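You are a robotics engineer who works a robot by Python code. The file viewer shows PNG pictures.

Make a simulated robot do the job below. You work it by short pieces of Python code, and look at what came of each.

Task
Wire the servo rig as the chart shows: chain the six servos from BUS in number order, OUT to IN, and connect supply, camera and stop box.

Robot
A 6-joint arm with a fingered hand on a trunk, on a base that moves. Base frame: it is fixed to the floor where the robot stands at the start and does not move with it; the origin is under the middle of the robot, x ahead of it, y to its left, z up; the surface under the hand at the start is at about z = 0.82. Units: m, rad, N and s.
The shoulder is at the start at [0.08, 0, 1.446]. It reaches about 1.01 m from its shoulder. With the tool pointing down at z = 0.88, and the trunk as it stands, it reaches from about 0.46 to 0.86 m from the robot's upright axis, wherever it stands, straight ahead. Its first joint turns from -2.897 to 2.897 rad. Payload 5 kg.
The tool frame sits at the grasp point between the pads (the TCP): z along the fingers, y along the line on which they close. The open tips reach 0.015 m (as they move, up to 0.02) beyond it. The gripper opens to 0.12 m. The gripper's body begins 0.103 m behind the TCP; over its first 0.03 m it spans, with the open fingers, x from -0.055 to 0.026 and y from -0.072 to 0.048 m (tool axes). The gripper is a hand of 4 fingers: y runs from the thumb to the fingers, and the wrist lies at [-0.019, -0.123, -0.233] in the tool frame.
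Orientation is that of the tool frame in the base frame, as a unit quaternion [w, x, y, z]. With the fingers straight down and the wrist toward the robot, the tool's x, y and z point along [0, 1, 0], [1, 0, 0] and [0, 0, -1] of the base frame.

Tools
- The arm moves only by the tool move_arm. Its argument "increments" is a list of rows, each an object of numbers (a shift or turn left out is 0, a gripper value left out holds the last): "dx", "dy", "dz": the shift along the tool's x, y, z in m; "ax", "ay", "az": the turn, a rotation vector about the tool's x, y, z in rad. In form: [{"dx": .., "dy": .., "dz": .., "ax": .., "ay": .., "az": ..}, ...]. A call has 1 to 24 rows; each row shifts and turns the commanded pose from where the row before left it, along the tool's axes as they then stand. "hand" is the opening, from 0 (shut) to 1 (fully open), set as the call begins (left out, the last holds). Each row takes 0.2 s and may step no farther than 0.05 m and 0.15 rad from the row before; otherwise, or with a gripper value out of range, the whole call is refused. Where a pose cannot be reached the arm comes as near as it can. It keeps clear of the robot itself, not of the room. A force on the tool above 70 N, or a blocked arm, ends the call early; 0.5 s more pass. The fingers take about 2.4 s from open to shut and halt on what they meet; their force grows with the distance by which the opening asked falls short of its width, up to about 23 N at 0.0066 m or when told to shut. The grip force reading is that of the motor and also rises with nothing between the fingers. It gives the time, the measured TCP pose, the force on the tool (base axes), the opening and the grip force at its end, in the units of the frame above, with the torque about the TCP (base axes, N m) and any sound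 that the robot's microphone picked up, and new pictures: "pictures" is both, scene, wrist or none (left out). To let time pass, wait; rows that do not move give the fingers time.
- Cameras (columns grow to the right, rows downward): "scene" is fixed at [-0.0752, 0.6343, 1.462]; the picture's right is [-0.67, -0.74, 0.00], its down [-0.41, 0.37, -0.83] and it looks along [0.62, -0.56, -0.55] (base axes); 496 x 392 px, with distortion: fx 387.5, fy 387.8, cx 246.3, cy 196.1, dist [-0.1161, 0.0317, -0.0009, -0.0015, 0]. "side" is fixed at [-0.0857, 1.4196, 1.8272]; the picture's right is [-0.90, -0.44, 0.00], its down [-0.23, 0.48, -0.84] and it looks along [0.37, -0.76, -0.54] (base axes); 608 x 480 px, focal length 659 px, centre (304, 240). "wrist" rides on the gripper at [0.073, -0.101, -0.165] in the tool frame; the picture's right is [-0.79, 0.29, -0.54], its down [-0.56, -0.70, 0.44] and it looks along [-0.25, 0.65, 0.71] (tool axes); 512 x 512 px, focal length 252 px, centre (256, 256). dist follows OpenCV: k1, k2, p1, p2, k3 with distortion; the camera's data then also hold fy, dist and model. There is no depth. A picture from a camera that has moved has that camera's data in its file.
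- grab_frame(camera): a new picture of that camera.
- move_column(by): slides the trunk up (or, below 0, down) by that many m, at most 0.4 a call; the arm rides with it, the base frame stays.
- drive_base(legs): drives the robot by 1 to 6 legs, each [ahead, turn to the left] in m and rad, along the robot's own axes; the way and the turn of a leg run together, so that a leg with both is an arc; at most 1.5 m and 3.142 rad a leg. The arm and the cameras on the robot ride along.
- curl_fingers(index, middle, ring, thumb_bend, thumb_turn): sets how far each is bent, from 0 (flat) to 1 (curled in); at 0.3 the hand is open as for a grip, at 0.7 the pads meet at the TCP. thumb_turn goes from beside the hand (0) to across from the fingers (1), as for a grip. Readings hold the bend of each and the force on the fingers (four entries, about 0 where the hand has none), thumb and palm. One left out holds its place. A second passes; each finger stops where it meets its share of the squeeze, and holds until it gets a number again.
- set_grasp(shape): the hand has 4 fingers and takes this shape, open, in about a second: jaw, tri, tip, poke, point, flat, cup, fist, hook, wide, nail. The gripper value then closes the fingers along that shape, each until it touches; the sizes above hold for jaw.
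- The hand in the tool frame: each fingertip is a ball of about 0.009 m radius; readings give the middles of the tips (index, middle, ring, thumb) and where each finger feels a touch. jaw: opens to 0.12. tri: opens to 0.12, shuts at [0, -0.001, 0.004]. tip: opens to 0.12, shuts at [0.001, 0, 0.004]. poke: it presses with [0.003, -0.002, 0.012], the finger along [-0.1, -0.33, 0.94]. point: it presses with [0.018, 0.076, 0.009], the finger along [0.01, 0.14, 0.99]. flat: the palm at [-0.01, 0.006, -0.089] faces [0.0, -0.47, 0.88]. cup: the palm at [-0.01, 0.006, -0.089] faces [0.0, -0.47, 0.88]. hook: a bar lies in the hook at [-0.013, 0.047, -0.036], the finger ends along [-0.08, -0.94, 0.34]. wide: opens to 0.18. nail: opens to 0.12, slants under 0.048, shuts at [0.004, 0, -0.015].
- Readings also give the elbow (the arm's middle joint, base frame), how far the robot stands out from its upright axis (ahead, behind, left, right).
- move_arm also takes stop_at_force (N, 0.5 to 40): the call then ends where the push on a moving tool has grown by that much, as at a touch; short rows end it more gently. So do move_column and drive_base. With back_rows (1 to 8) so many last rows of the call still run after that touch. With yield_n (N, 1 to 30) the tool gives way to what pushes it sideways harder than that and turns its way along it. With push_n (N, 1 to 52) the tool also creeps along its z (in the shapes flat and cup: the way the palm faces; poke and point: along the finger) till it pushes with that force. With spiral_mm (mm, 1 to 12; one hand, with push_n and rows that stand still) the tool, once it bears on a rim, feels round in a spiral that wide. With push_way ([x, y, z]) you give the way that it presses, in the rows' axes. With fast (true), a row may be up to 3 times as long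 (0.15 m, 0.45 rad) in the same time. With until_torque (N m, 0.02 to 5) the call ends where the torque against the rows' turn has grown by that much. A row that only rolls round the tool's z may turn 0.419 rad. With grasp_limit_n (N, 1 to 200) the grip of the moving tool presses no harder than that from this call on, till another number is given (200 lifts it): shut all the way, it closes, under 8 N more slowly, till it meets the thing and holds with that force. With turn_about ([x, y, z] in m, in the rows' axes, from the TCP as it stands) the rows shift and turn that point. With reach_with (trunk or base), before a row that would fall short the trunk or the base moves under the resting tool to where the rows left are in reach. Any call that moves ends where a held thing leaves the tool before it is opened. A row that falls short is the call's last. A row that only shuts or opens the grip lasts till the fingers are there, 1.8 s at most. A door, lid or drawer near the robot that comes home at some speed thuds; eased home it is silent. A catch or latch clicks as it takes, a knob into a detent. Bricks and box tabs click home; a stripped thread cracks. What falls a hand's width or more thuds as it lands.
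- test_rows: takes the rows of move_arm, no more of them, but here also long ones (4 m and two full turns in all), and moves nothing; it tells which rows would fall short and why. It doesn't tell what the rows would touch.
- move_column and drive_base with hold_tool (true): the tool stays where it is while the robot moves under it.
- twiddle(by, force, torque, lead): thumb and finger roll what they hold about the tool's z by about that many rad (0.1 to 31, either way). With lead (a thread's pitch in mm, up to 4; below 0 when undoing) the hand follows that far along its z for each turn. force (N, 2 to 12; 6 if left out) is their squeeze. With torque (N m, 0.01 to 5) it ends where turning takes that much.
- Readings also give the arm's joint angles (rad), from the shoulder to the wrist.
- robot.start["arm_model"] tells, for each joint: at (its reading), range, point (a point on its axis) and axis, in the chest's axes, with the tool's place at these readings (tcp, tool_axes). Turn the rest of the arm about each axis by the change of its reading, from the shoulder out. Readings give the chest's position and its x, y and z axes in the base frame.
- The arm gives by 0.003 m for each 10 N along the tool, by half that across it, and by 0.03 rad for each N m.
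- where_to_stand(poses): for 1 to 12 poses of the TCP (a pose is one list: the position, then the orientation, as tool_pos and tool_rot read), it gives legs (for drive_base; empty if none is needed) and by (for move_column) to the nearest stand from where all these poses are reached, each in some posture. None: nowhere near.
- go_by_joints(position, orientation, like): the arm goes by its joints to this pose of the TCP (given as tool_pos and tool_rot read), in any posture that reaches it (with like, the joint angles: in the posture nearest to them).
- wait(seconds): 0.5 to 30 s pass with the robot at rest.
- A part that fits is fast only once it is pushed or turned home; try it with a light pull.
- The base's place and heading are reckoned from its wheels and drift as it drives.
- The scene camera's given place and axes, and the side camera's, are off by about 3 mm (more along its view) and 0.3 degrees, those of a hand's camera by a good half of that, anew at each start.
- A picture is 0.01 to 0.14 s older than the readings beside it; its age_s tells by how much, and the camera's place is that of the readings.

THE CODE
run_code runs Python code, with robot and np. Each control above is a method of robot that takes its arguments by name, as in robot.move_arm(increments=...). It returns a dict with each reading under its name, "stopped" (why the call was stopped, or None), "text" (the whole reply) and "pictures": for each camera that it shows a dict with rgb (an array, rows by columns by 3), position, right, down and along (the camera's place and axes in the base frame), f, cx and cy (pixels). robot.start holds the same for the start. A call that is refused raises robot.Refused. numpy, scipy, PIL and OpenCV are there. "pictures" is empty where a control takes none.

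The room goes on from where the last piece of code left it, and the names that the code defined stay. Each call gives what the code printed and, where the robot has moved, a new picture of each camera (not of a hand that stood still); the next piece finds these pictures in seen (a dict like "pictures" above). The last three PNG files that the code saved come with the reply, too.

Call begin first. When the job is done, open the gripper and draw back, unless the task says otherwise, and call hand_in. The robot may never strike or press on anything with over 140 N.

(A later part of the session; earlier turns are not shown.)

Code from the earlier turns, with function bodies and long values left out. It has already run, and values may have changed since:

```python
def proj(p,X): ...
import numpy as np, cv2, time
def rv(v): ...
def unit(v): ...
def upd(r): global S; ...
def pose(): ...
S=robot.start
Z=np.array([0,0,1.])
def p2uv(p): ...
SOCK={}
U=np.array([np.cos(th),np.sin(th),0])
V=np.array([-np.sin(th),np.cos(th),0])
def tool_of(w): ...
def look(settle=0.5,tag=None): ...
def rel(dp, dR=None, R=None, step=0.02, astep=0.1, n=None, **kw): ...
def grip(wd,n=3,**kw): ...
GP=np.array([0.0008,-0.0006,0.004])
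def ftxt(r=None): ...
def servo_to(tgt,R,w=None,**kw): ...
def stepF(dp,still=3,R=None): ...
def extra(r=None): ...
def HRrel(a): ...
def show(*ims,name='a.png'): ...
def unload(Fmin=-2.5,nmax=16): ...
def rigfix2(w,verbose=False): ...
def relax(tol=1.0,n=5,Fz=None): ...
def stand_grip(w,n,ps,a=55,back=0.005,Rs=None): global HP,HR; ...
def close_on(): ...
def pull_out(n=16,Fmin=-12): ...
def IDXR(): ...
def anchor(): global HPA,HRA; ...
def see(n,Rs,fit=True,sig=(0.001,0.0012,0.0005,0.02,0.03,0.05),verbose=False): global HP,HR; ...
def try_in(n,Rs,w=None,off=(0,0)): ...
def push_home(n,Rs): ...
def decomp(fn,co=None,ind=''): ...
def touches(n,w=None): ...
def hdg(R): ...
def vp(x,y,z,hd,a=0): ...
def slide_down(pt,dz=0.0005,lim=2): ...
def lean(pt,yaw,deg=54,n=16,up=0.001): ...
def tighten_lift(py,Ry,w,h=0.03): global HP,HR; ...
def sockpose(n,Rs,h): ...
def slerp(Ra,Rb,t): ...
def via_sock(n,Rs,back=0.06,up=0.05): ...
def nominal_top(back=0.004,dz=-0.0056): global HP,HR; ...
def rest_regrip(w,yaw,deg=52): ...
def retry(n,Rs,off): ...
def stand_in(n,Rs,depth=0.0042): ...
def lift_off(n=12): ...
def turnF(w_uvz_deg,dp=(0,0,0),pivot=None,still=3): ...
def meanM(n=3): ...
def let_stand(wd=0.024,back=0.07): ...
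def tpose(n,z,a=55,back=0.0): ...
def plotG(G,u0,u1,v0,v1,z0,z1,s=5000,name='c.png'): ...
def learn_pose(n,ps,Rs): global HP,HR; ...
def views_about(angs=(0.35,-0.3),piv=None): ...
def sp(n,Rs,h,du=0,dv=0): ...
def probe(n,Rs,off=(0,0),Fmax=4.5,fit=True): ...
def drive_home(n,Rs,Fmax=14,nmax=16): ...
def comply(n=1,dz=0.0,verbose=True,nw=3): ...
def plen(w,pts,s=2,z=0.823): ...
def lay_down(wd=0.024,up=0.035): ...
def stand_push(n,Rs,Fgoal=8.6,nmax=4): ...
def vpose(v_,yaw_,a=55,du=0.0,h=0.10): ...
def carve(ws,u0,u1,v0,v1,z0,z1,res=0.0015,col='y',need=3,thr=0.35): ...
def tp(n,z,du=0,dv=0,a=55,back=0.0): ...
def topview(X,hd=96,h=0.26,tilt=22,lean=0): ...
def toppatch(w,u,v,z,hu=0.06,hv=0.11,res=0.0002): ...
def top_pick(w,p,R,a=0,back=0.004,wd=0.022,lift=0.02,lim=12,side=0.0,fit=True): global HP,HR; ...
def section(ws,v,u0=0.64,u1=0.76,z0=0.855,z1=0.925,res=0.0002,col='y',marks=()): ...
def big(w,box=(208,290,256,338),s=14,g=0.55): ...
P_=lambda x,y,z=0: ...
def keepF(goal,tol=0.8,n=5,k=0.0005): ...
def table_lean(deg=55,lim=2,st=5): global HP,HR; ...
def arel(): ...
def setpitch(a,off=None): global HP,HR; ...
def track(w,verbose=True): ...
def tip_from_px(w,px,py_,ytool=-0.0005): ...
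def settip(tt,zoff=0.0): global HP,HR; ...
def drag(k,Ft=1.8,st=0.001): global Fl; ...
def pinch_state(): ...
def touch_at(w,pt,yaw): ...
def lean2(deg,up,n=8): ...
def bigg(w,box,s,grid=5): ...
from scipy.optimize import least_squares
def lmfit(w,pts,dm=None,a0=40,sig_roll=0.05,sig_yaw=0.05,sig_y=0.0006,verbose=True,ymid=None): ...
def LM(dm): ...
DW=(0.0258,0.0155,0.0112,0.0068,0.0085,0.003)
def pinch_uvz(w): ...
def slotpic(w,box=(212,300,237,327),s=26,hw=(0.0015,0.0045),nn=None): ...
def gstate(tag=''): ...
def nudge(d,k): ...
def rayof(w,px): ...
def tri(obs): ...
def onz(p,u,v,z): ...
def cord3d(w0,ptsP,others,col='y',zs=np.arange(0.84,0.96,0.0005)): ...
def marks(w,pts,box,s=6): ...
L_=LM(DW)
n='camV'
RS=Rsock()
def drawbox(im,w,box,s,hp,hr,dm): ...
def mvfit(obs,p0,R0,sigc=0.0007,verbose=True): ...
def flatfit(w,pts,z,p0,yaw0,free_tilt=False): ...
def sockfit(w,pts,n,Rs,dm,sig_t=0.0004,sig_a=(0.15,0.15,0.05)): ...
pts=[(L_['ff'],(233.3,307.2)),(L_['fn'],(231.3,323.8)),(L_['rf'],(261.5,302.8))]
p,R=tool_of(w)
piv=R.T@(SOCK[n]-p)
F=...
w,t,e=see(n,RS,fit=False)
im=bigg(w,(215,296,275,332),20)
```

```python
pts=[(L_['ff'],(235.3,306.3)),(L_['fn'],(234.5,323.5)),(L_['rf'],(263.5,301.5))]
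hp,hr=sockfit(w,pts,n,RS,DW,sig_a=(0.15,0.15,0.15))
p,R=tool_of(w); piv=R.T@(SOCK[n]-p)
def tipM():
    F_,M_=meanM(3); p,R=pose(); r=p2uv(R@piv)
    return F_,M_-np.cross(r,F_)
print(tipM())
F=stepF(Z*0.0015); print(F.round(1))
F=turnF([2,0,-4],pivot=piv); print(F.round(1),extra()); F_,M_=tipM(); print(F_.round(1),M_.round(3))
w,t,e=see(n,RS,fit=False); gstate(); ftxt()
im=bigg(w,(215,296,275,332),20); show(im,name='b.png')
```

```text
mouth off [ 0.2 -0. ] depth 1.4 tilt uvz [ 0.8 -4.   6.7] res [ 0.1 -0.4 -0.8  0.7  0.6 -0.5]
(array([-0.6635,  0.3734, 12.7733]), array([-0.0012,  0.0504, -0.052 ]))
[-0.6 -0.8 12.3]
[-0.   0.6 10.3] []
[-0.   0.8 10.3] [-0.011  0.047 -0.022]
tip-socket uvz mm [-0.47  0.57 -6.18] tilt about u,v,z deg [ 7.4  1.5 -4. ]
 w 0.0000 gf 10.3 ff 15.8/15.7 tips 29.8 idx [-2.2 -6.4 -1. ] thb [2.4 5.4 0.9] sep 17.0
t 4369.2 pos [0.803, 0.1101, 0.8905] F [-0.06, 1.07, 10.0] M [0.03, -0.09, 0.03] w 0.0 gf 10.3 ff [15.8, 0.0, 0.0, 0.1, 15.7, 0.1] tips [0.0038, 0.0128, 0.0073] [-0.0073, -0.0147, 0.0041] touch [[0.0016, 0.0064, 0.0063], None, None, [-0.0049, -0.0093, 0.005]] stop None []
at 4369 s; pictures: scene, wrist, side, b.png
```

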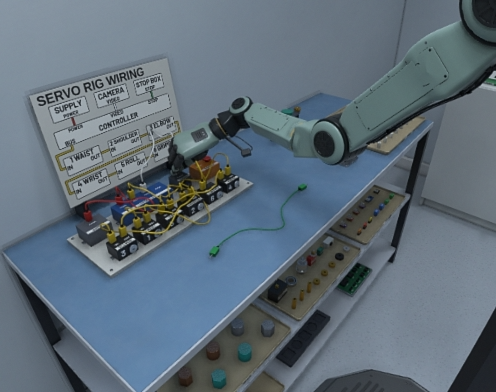

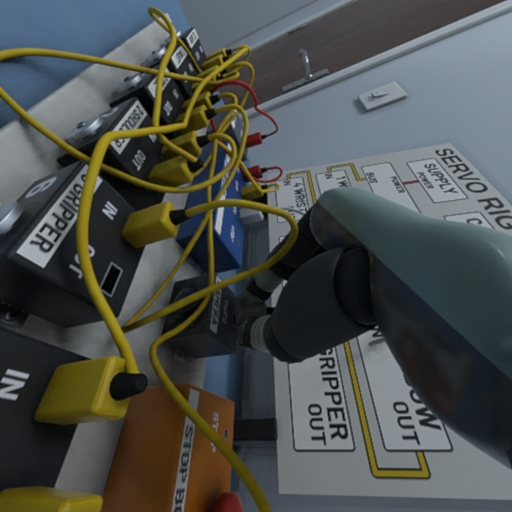

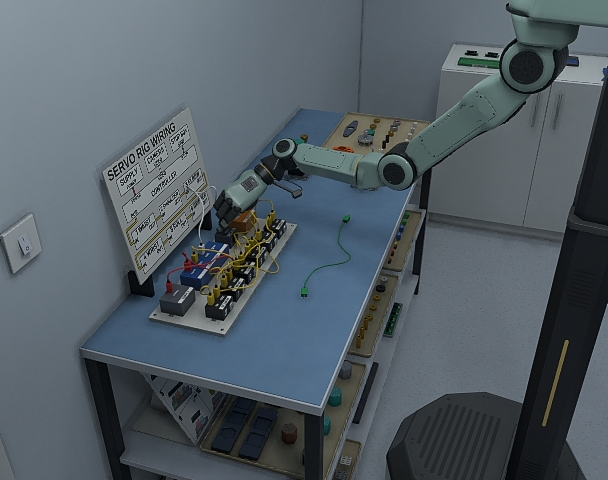

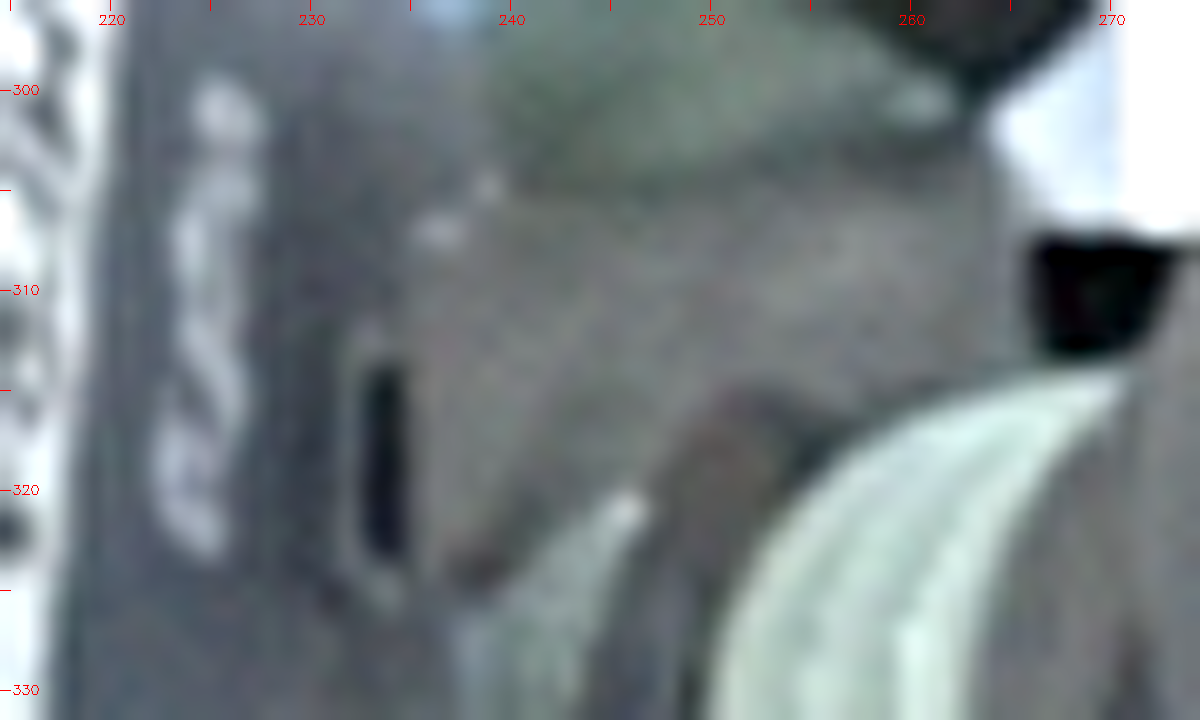

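```python
p,R=tool_of(w); piv=R.T@(SOCK[n]-p)
for a3 in ([0,2,-1.5],[0,2,-1.0]):
    F=turnF(a3,pivot=piv); ex=extra(); F_,M_=tipM(); print(F.round(1),ex,F_.round(1),M_.round(3),'z %.1f'%((S['tool_pos'][2]*1000)%100))
    if ex: break
w,t,e=see(n,RS,fit=False); gstate(); ftxt()
im=bigg(w,(215,296,275,332),20); show(im,name='b.png')
```

```text
[-0.2  0.4  9.9] [] [-0.9  0.5  9.9] [-0.006 -0.003 -0.022] z 90.2
[-0.8  0.8 10.4] [] [-0.5  0.8 10.3] [-0.016  0.003 -0.013] z 92.0
tip-socket uvz mm [-0.99  0.8  -6.89] tilt about u,v,z deg [ 7.2  5.3 -7. ]
 w 0.0000 gf 10.3 ff 16.0/16.2 tips 29.8 idx [-3.5 -7.8 -1.9] thb [2.3 6.3 1. ] sep 14.4
t 4374.9 pos [0.8029, 0.1108, 0.892] F [-0.56, 0.79, 10.26] M [0.02, -0.06, 0.0] w 0.0 gf 10.3 ff [16.0, 0.0, 0.0, 0.0, 16.2, 0.0] tips [0.0038, 0.0128, 0.0073] [-0.0073, -0.0147, 0.0041] touch [[0.0003, 0.005, 0.0054], None, None, [-0.005, -0.0084, 0.0051]] stop None []
at 4375 s; pictures: scene, wrist, side, b.png
```

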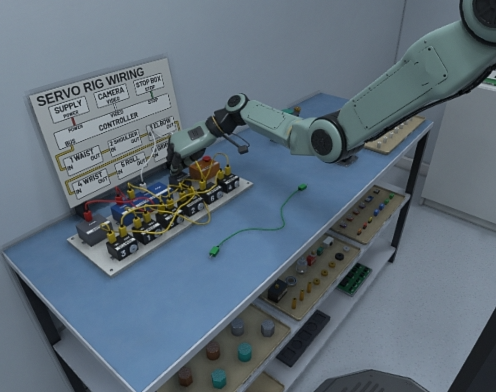

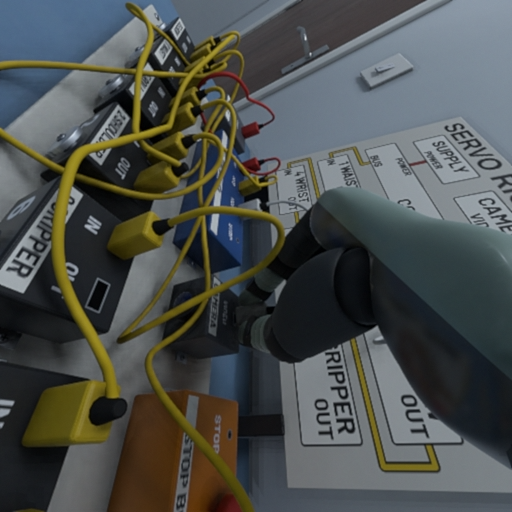

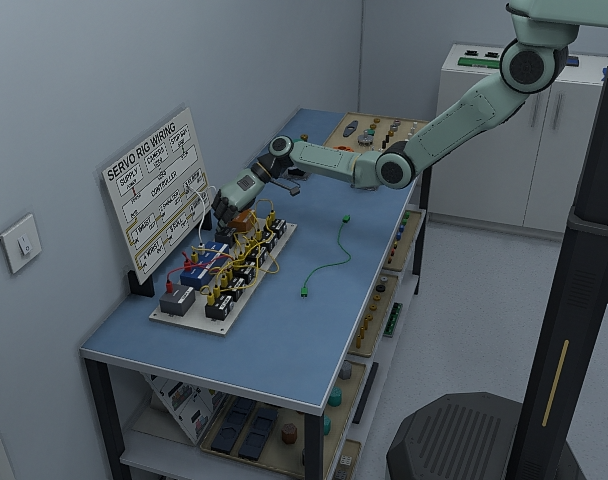

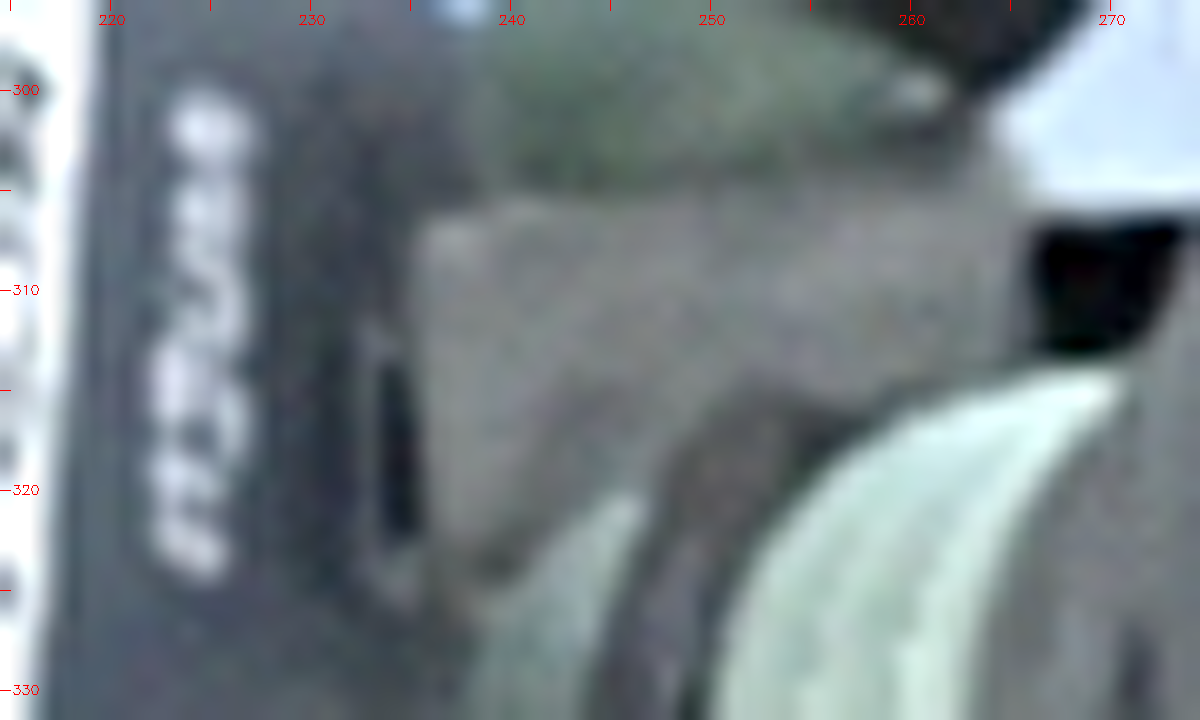

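```python
def push_comply(nsteps,Fmax=15,dz=0.0008):
    global piv
    F_,M_=tipM()
    for i in range(nsteps):
        db=lambda x,t: np.sign(x)*max(abs(x)-t,0)
        a3=[np.clip(db(M_[0],0.015)*50,-1.5,1.5),np.clip(db(M_[1],0.015)*50,-1.5,1.5),np.clip(db(M_[2],0.012)*70,-2,2)]
        dp=U*np.clip(db(F_[0],0.4)*0.0003,-0.0004,0.0004)+V*np.clip(db(F_[1],0.4)*0.0003,-0.0004,0.0004)-Z*(dz if F_[2]<Fmax else 0)
        F=turnF(a3,dp,pivot=piv,still=2); ex=extra()
        if ex: print('EVENT',F.round(1),ex); return True
        F_,M_=tipM(); ex=extra()
        print(np.round(a3,1),F_.round(1),M_.round(3),'z %.1f'%((S['tool_pos'][2]*1000)%100),'ff %.1f'%S['finger forces'][0],ex)
        if ex: return True
    return False
decomp(meanM); decomp(extra)
p,R=tool_of(w); piv=R.T@(SOCK[n]-p)
push_comply(6,Fmax=14)
w,t,e=see(n,RS,fit=False); gstate(); ftxt()
im=bigg(w,(215,296,275,332),20); show(im,name='b.png')
```

```text
def meanM (n=3)
  Ms=[]; Fs=[]; L32: for(range(n))>L198; i=it; r=upd(robot.wait(seconds=0.5)); Ms.append(r['moment']); if(('mean force' in r))FALSE>L176; >L184; L176: L184: r['mean force'](r['contact_force']); >L32; L198: _=pose(); p=_0; R=_1; F=np.mean(Fs,0); M=(np.mean(Ms,0)-np.cross((R@tipof(HP,HR,DM)),F)); return (p2uv(F),p2uv(M));
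def extra (r=None)
  if(r)TRUE>L32; L32: r=S; L86: for(r['text'].split('\n'))>L156; l=it; if(<fn>(('sound', 'heard', 'click', 'thud', 'stopped', 'sank', 'snap', 'went')()))TRUE>L148; >L86; L148: >L86; L156: (l)+l; l=r['text'].split('\n'); return any; l=[];
[-0.7 -0.  -1.2] [-0.9  1.3  9.3] [-0.02  -0.021  0.002] z 88.5 ff 16.2 []
[-0.2 -0.3  0. ] [-0.8  1.   9.2] [ 0.019 -0.016 -0.002] z 88.3 ff 16.1 []
[ 0.2 -0.  -0. ] [-0.9  1.1 10.3] [ 0.014 -0.016 -0.006] z 88.3 ff 16.2 []
[ 0.  -0.1 -0. ] [-1.2  1.1 11.9] [-0.017 -0.027 -0.005] z 88.1 ff 16.0 []
[-0.1 -0.6 -0. ] [-0.7 -0.4 11.4] [ 0.019 -0.006  0.003] z 87.1 ff 15.2 []
[ 0.2 -0.   0. ] [-2.  -0.7 12. ] [ 0.028 -0.05   0.012] z 87.1 ff 15.3 []
tip-socket uvz mm [ -1.88   0.56 -10.08] tilt about u,v,z deg [ 6.4  3.9 -8.2]
 w 0.0000 gf 9.7 ff 15.3/19.1 tips 30.3 idx [-3.7 -7.1 -1.6] thb [3.4 5.1 1.5] sep 16.3
t 4391.4 pos [0.8005, 0.1101, 0.8871] F [-2.1, -0.89, 12.44] M [-0.03, -0.09, 0.02] w 0.0 gf 9.7 ff [15.3, 0.0, 0.0, 0.0, 19.1, 0.0] tips [0.0038, 0.0128, 0.0073] [-0.0082, -0.0149, 0.0042] touch [[0.0001, 0.0057, 0.0057], None, None, [-0.0048, -0.0098, 0.0057]] stop None []
at 4391 s; pictures: scene, wrist, side, b.png
```

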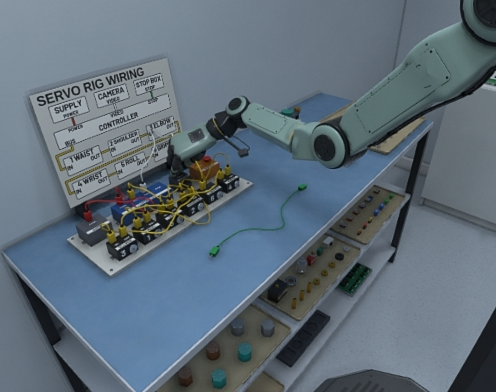

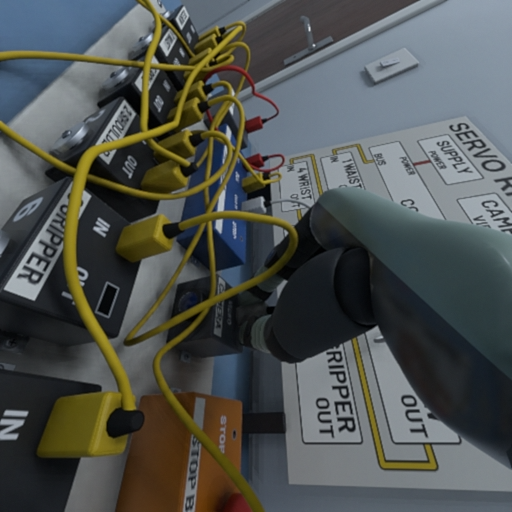

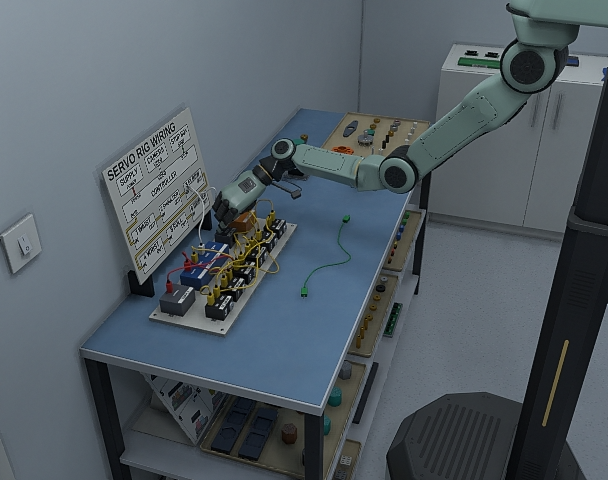

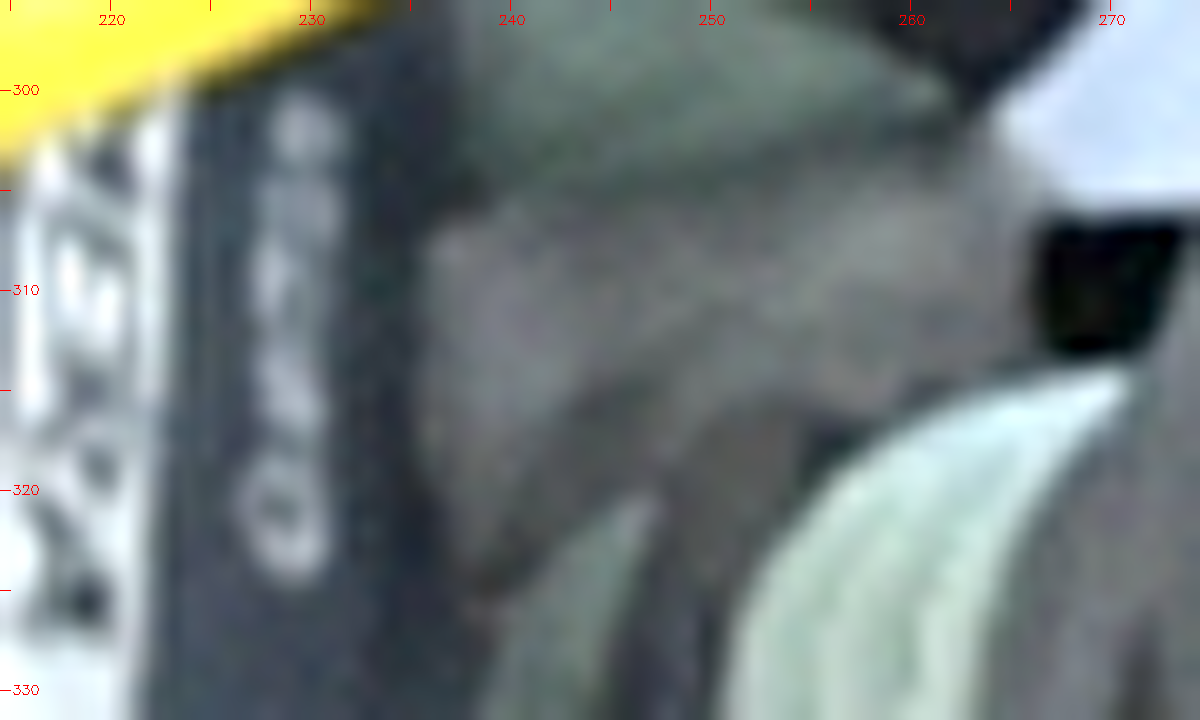

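```python
pts=[(L_['ff'],(235.8,306.3)),(L_['fn'],(236.0,323.5)),(L_['rf'],(263.5,301.0))]
hp,hr=sockfit(w,pts,n,RS,DW,sig_a=(0.15,0.15,0.15))
def tipM(k=3):
    Ms=[];Fs=[]
    for i in range(k):
        r=upd(robot.wait(seconds=0.5)); Ms.append(r['moment']); Fs.append(r.get('mean force',r['contact_force']))
        if extra(): print(extra())
    p,R=pose(); F_=np.mean(Fs,0); M_=np.mean(Ms,0)-np.cross(R@piv,F_)
    return p2uv(F_),p2uv(M_)
p,R=tool_of(w); piv=R.T@(SOCK[n]-Z*0.003-p)
print(tipM(4))
push_comply(3,Fmax=16)
w,t,e=see(n,RS,fit=False); gstate(); ftxt()
im=bigg(w,(215,296,275,332),20); show(im,name='b.png')
```

```text
mouth off [-0.1  0.6] depth 5.7 tilt uvz [ 1.1 -3.9 -0.2] res [ 0.4 -0.  -0.9  1.1  0.6 -0.6]
(array([-1.9806, -0.5428, 12.0925]), array([ 0.0011, -0.034 , -0.0071]))
[-0.  -1.3 -0. ] [-1.7  0.7 13.2] [-0.031  0.021 -0.011] z 86.7 ff 15.9 []
[-0.8  0.3 -0. ] [ 0.2  0.2 14.4] [0.06  0.013 0.002] z 86.1 ff 17.0 []
[1.5 0.  0. ] [-1.9  0.4 15. ] [-0.089 -0.038 -0.022] z 86.1 ff 15.8 []
tip-socket uvz mm [ -2.79   0.39 -10.82] tilt about u,v,z deg [ 7.1  2.9 -8.4]
 w 0.0000 gf 9.9 ff 15.9/22.0 tips 30.5 idx [-3.1 -7.1 -1.1] thb [2.4 3.8 4.2] sep 18.3
t 4402.6 pos [0.801, 0.1114, 0.8861] F [-1.68, -0.01, 15.33] M [-0.1, -0.1, -0.09] w 0.0 gf 9.9 ff [15.9, 0.0, 0.1, 0.1, 22.0, 0.0] tips [0.0038, 0.0128, 0.0073] [-0.0088, -0.0148, 0.0046] touch [[0.0007, 0.0057, 0.0062], None, None, [-0.0064, -0.011, 0.0088]] stop None []
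at 4403 s; pictures: scene, wrist, side, b.png
```

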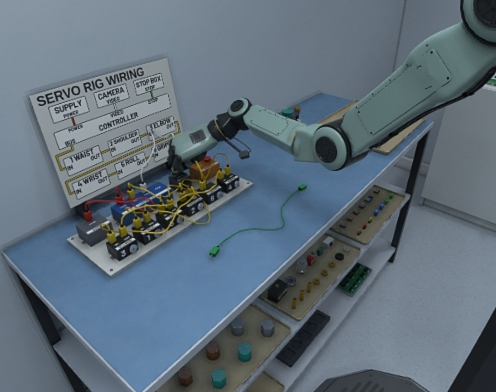

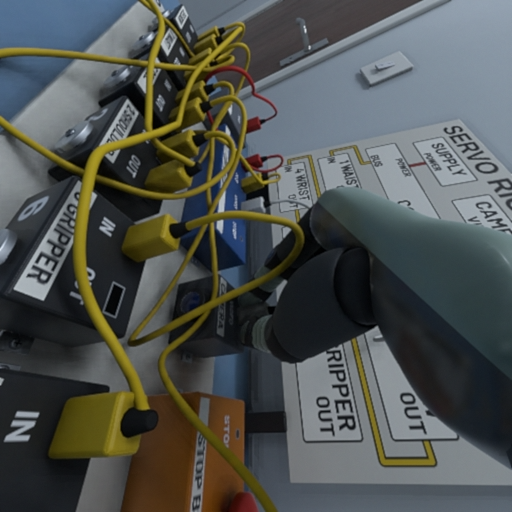

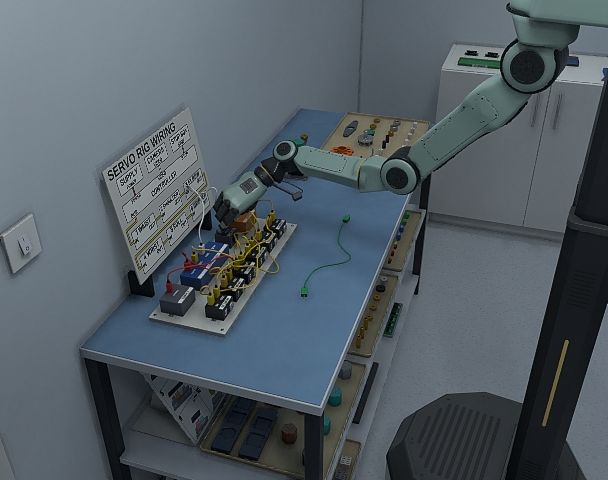

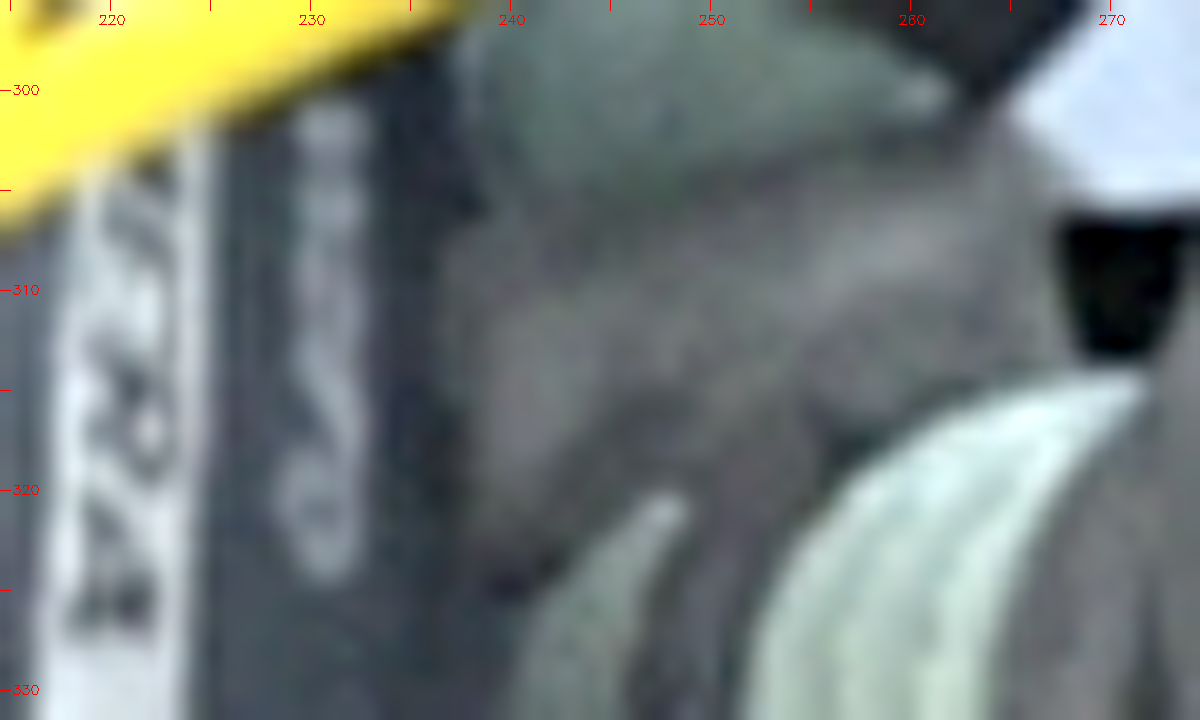

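```python
F=unload(Fmin=-2.0,nmax=20)
w,t,e=see(n,RS,fit=False); gstate(); ftxt()
im=bigg(w,(215,296,275,332),20); show(im,name='b.png')
```

```text
pull 14.0/86.1 12.4/86.2 10.9/86.2 10.7/86.2 9.1/86.3 7.4/86.4 6.5/86.5 4.2/86.2 3.3/86.3 1.9/87.7 1.0/87.7 -0.2/87.9 -1.9/88.2 -3.7/88.4 F [ 1.6  2.8 -3.7]
tip-socket uvz mm [-2.66  1.57 -8.53] tilt about u,v,z deg [ 7.2  3.7 -8.2]
 w 0.0000 gf 9.9 ff 19.1/20.1 tips 28.0 idx [-2.3 -4.5 -0.2] thb [3.3 4.3 0.7] sep 17.9
t 4416.1 pos [0.8012, 0.1115, 0.8884] F [1.03, 3.33, -3.61] M [0.02, -0.05, 0.03] w 0.0 gf 9.9 ff [19.1, 0.1, 0.1, 0.0, 20.1, 0.1] tips [0.0018, 0.0084, 0.0054] [-0.0081, -0.0178, 0.0051] touch [[-0.0005, 0.0039, 0.0052], None, None, [-0.0048, -0.0135, 0.0058]] stop None []
at 4416 s; pictures: scene, wrist, side, b.png
```

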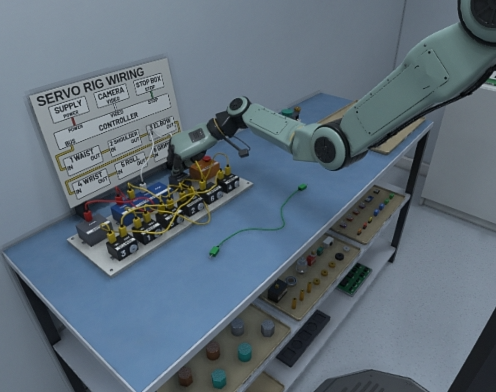

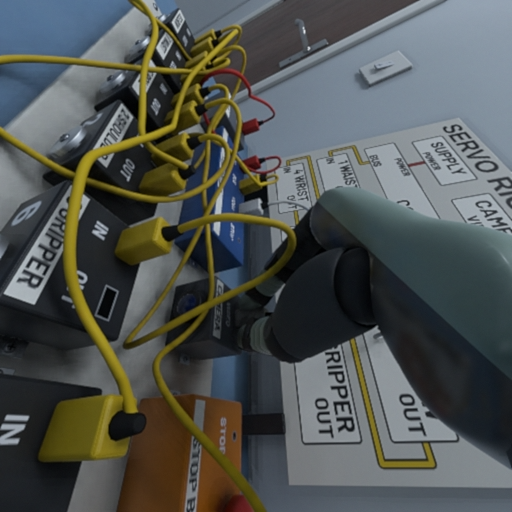

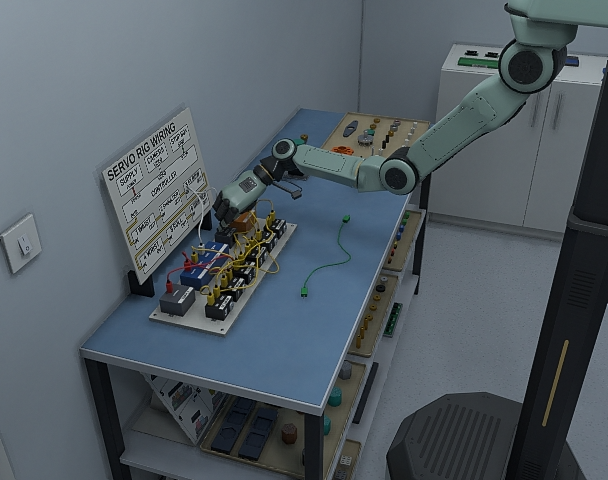

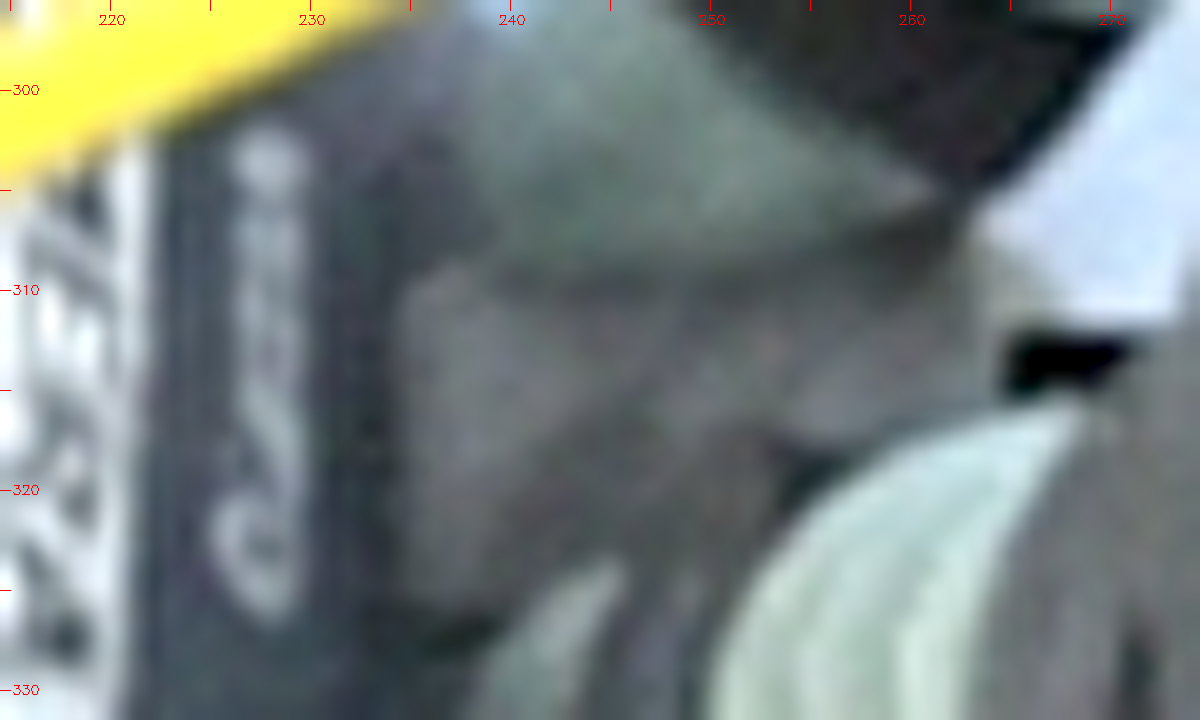

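```python
F=stepF(V*0.0008+U*0.0003-Z*0.0022); print(F.round(1),extra())
F=stepF(V*np.clip(F[1]*0.0003,-0.001,0.001)+U*np.clip(F[0]*0.0003,-0.001,0.001)+Z*np.clip((F[2]-1.5)*0.0005,-0.001,0.001)); print(F.round(1),extra())
grip(0.024,5); print(extra()); gstate(); ftxt()
rel(Z*0.007,step=0.002,stop_at_force=3)
w,t,e=see(n,RS,fit=False); gstate(); ftxt()
im=bigg(w,(210,296,270,336),20); show(im,name='b.png')
```

```text
[ 0.1  1.8 -1.3] []
[ 0.9 -1.5  2.2] []
[]
 w 0.0227 gf 0.0 ff 0.0/9.6 tips 42.8
t 4420.8 pos [0.801, 0.1126, 0.8941] F [1.72, -0.05, 5.58] M [-0.18, -0.08, 0.05] w 0.0227 gf 0.0 ff [0.0, 0.1, 0.0, 0.0, 9.6, 0.0] tips [0.0009, 0.0205, 0.005] [0.0003, -0.0223, 0.0034] touch [None, None, None, [0.0042, -0.0258, 0.0153]] stop None []
tip-socket uvz mm [-3.14  2.75 -2.  ] tilt about u,v,z deg [ 7.3  3.7 -8.3]
 w 0.0251 gf 0.1 ff 0.0/1.0 tips 44.3
t 4422.7 pos [0.8007, 0.1128, 0.8953] F [-0.8, 0.06, 2.35] M [-0.02, -0.02, -0.02] w 0.0251 gf 0.1 ff [0.0, 0.1, 0.0, 0.1, 1.0, 0.1] tips [0.0009, 0.0205, 0.005] [0.0018, -0.0238, 0.0039] touch [None, None, None, [0.0056, -0.0276, 0.0157]] stop None []
at 4423 s; pictures: scene, wrist, side, b.png
```

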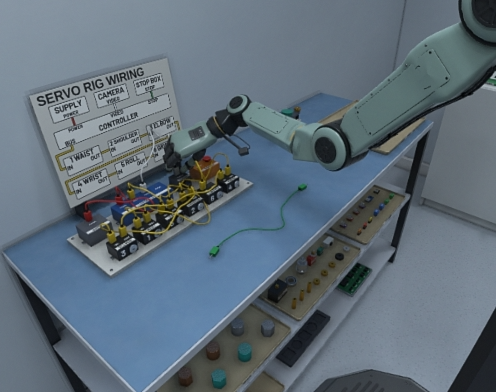

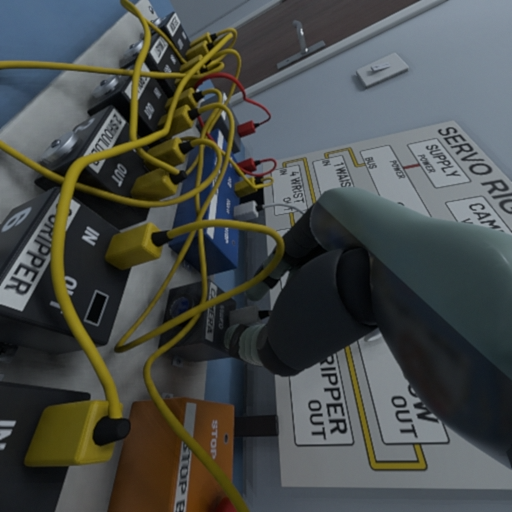

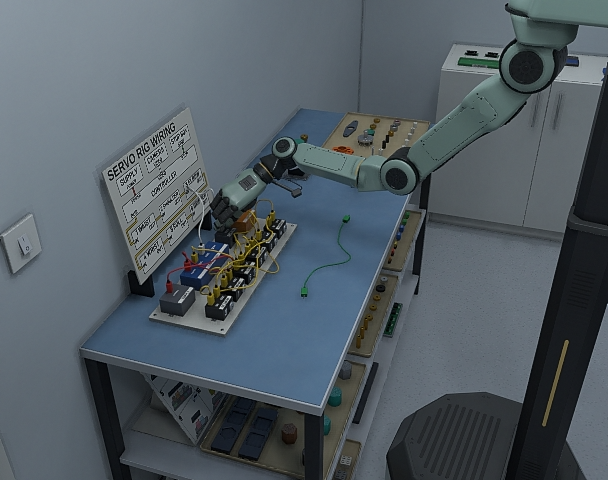

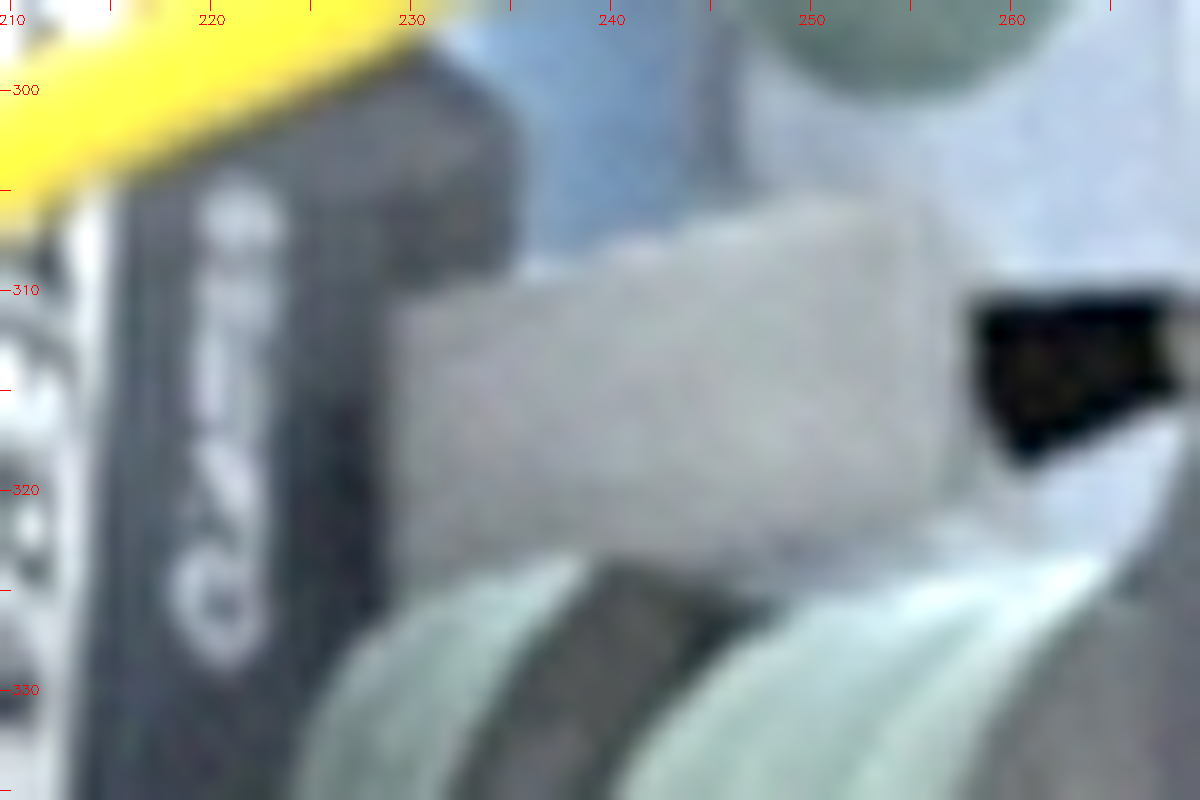

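```python
rel(Z*0.006,step=0.002)
p,R=pose()
Rn=RS@HRrel(np.radians(48)).T if False else None
decomp(HRrel); decomp(tpose); decomp(tp); decomp(stand_push); decomp(stand_grip)
w,t,e=see(n,RS,fit=False); gstate(); ftxt()
im=bigg(w,(205,296,265,336),20); show(im,name='b.png')
```

```text
def HRrel (a)
  s=np.sin(a); c=np.cos(a); return np.array([[c,0,s],(0, -1, 0),[s,0,-c]]);
def tpose (n, z, a=55, back=0.0)
  Rt=(RsockT()@HRrel(np.radians(a)).T); return ((((SOCK[n]+(Z*z))-(Rt@GP))-(Rt[((None,None),2)]*back)),Rt);
def tp (n, z, du=0, dv=0, a=55, back=0.0)
  _=tpose(n,z,a,back); p=_0; R=_1; return (((p+(U*du))+(V*dv)),R);
def stand_push (n, Rs, Fgoal=8.6, nmax=4)
  L24: for(range(nmax))>L124; i=it; _=comply(1,-0.0008); F=_0; sn=_1; if(sn)FALSE>L98; print('SNAPPED'); range(nmax); >L128; L98: if((F[2]>Fgoal))TRUE>L120; >L24; L120: >L128; L124: L128: _=see(n,Rs); w=_0; t=_1; e=_2; im=pic(w,n,4); F=unload(Fmin=-0.7); _=see(n,Rs); w=_0; t=_1; e=_2; F=relax(tol=0.7,n=4,Fz=2); return np.hstack([im,pic(w,n,4)]);
def stand_grip (w, n, ps, a=55, back=0.005, Rs=None)
  if(Rs)NOT_N>L28; >L30; L28: L30: Rs=Rs; Rt=(Rs@HRrel(np.radians(a)).T); tgt=((ps+(Z*back))-(Rt@GP)); r=servo_to(tgt,Rt,w,step=0.004,stop_at_force=2.5); if(r['stopped'])FALSE>L224; ftxt(); L224: w=look(); _=rigfix2(w); w=_0; k=_1; servo_to(tgt,Rt,w,step=0.004,stop_at_force=2.5); w=look(); _=rigfix2(w); w=_0; k=_1; _=tool_of(w); p=_0; R=_1; print('off mm',(p2uv((p-tgt))*1000).round(1)); HP=(R.T@(ps-p)); HR=(R.T@Rs); return (w,pic(w,n,4));
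tip-socket uvz mm [-2.98  2.94  4.1 ] tilt about u,v,z deg [ 7.4  3.6 -8.2]
 w 0.0235 gf 0.1 ff 0.0/0.1 tips 44.2
t 4424.2 pos [0.8005, 0.1117, 0.9012] F [-0.39, 0.14, -0.09] M [-0.02, 0.01, 0.03] w 0.0235 gf 0.1 ff [0.0, 0.0, 0.0, 0.1, 0.1, 0.0] tips [0.0009, 0.0205, 0.005] [-0.0002, -0.0237, 0.0044] touch None stop None []
at 4424 s; pictures: scene, wrist, side, b.png
```

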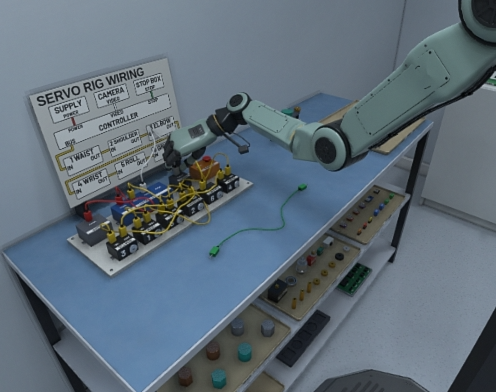

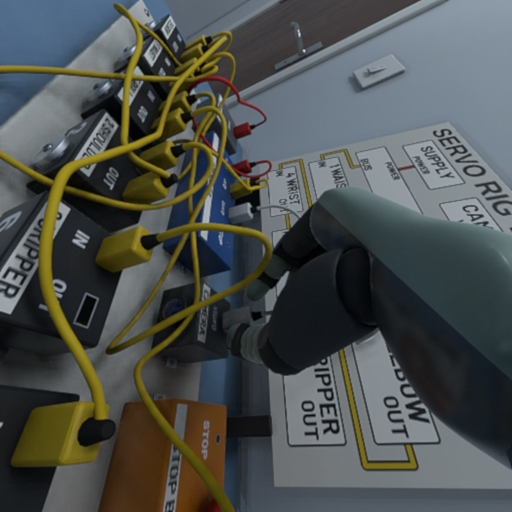

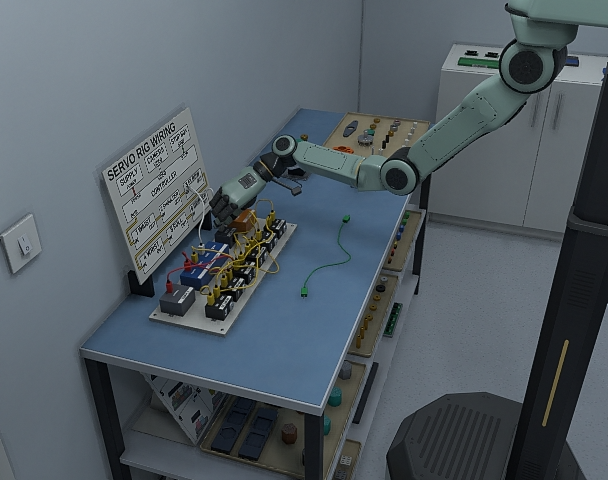

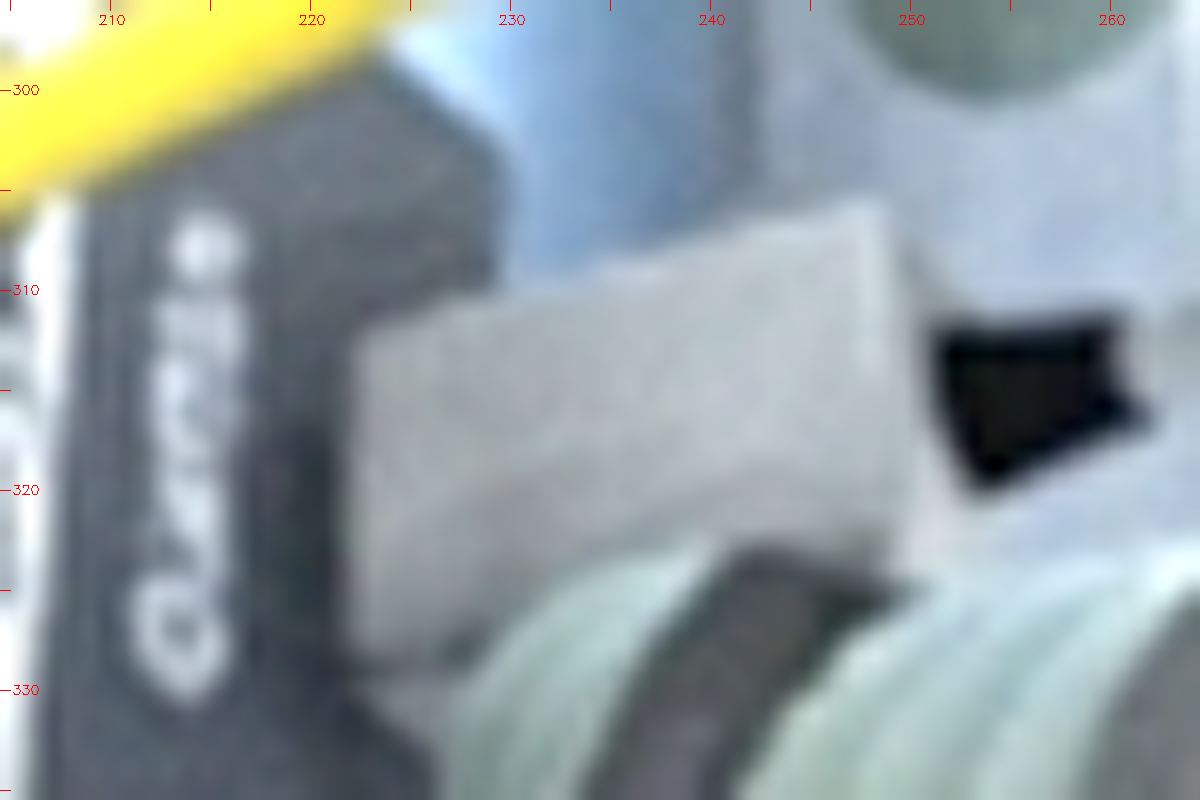

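```python
pts=[(L_['ff'],(222.2,312.0)),(L_['fn'],(221.6,329.0)),(L_['rf'],(248.8,305.3)),(L_['rn'],(249.5,322))]
hp,hr=sockfit(w,pts,n,RS,DW,sig_a=(0.05,0.05,0.03))
# hand orientation: tip line level and along v
def Rlevel(Rs,a):
    Rt=Rs@HRrel(np.radians(a)).T
    line=Rt@unit(np.array([0.0018,0.031,0.002])); tgt=-Rs[:,1]
    ax=np.cross(line,tgt); return rv(unit(ax)*np.arcsin(np.linalg.norm(ax)))@Rt
Rt=Rlevel(RS,50)
tg=SOCK[n]+Z*0.0185+V*0.0
servo_to(tg+Z*0.006-Rt@GP,Rt,w,step=0.003,astep=0.05,stop_at_force=2.5)
w,t,e=see(n,RS,fit=False)
servo_to(tg-Rt@GP,Rt,w,step=0.003,stop_at_force=2.5)
w=look(); w,k=rigfix2(w); p,R=tool_of(w); print('pinch-sock',(p2uv(p+R@GP-SOCK[n])*1000).round(1)); gstate(); ftxt()
im=bigg(w,(205,290,275,340),16); show(im,name='b.png')
```

```text
mouth off [-0.1  0.6] depth 5.0 tilt uvz [-2.5 -2.8 -2.7] res [-0.1  0.1 -0.3  0.7  0.3 -0.8  0.1  0.5]
tip-socket uvz mm [ 7.72 -3.86  1.89] tilt about u,v,z deg [-1.6 -3.8  4.5]
pinch-sock [ 0.2  0.3 19.1]
 w 0.0235 gf 0.1 ff 0.1/0.0 tips 44.2
t 4427.7 pos [0.8063, 0.1106, 0.8933] F [-0.07, -0.15, -0.05] M [0.02, -0.02, -0.03] w 0.0235 gf 0.1 ff [0.1, 0.1, 0.0, 0.0, 0.0, 0.1] tips [0.0009, 0.0205, 0.005] [-0.0002, -0.0237, 0.0044] touch None stop None []
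at 4428 s; pictures: scene, wrist, side, b.png
```

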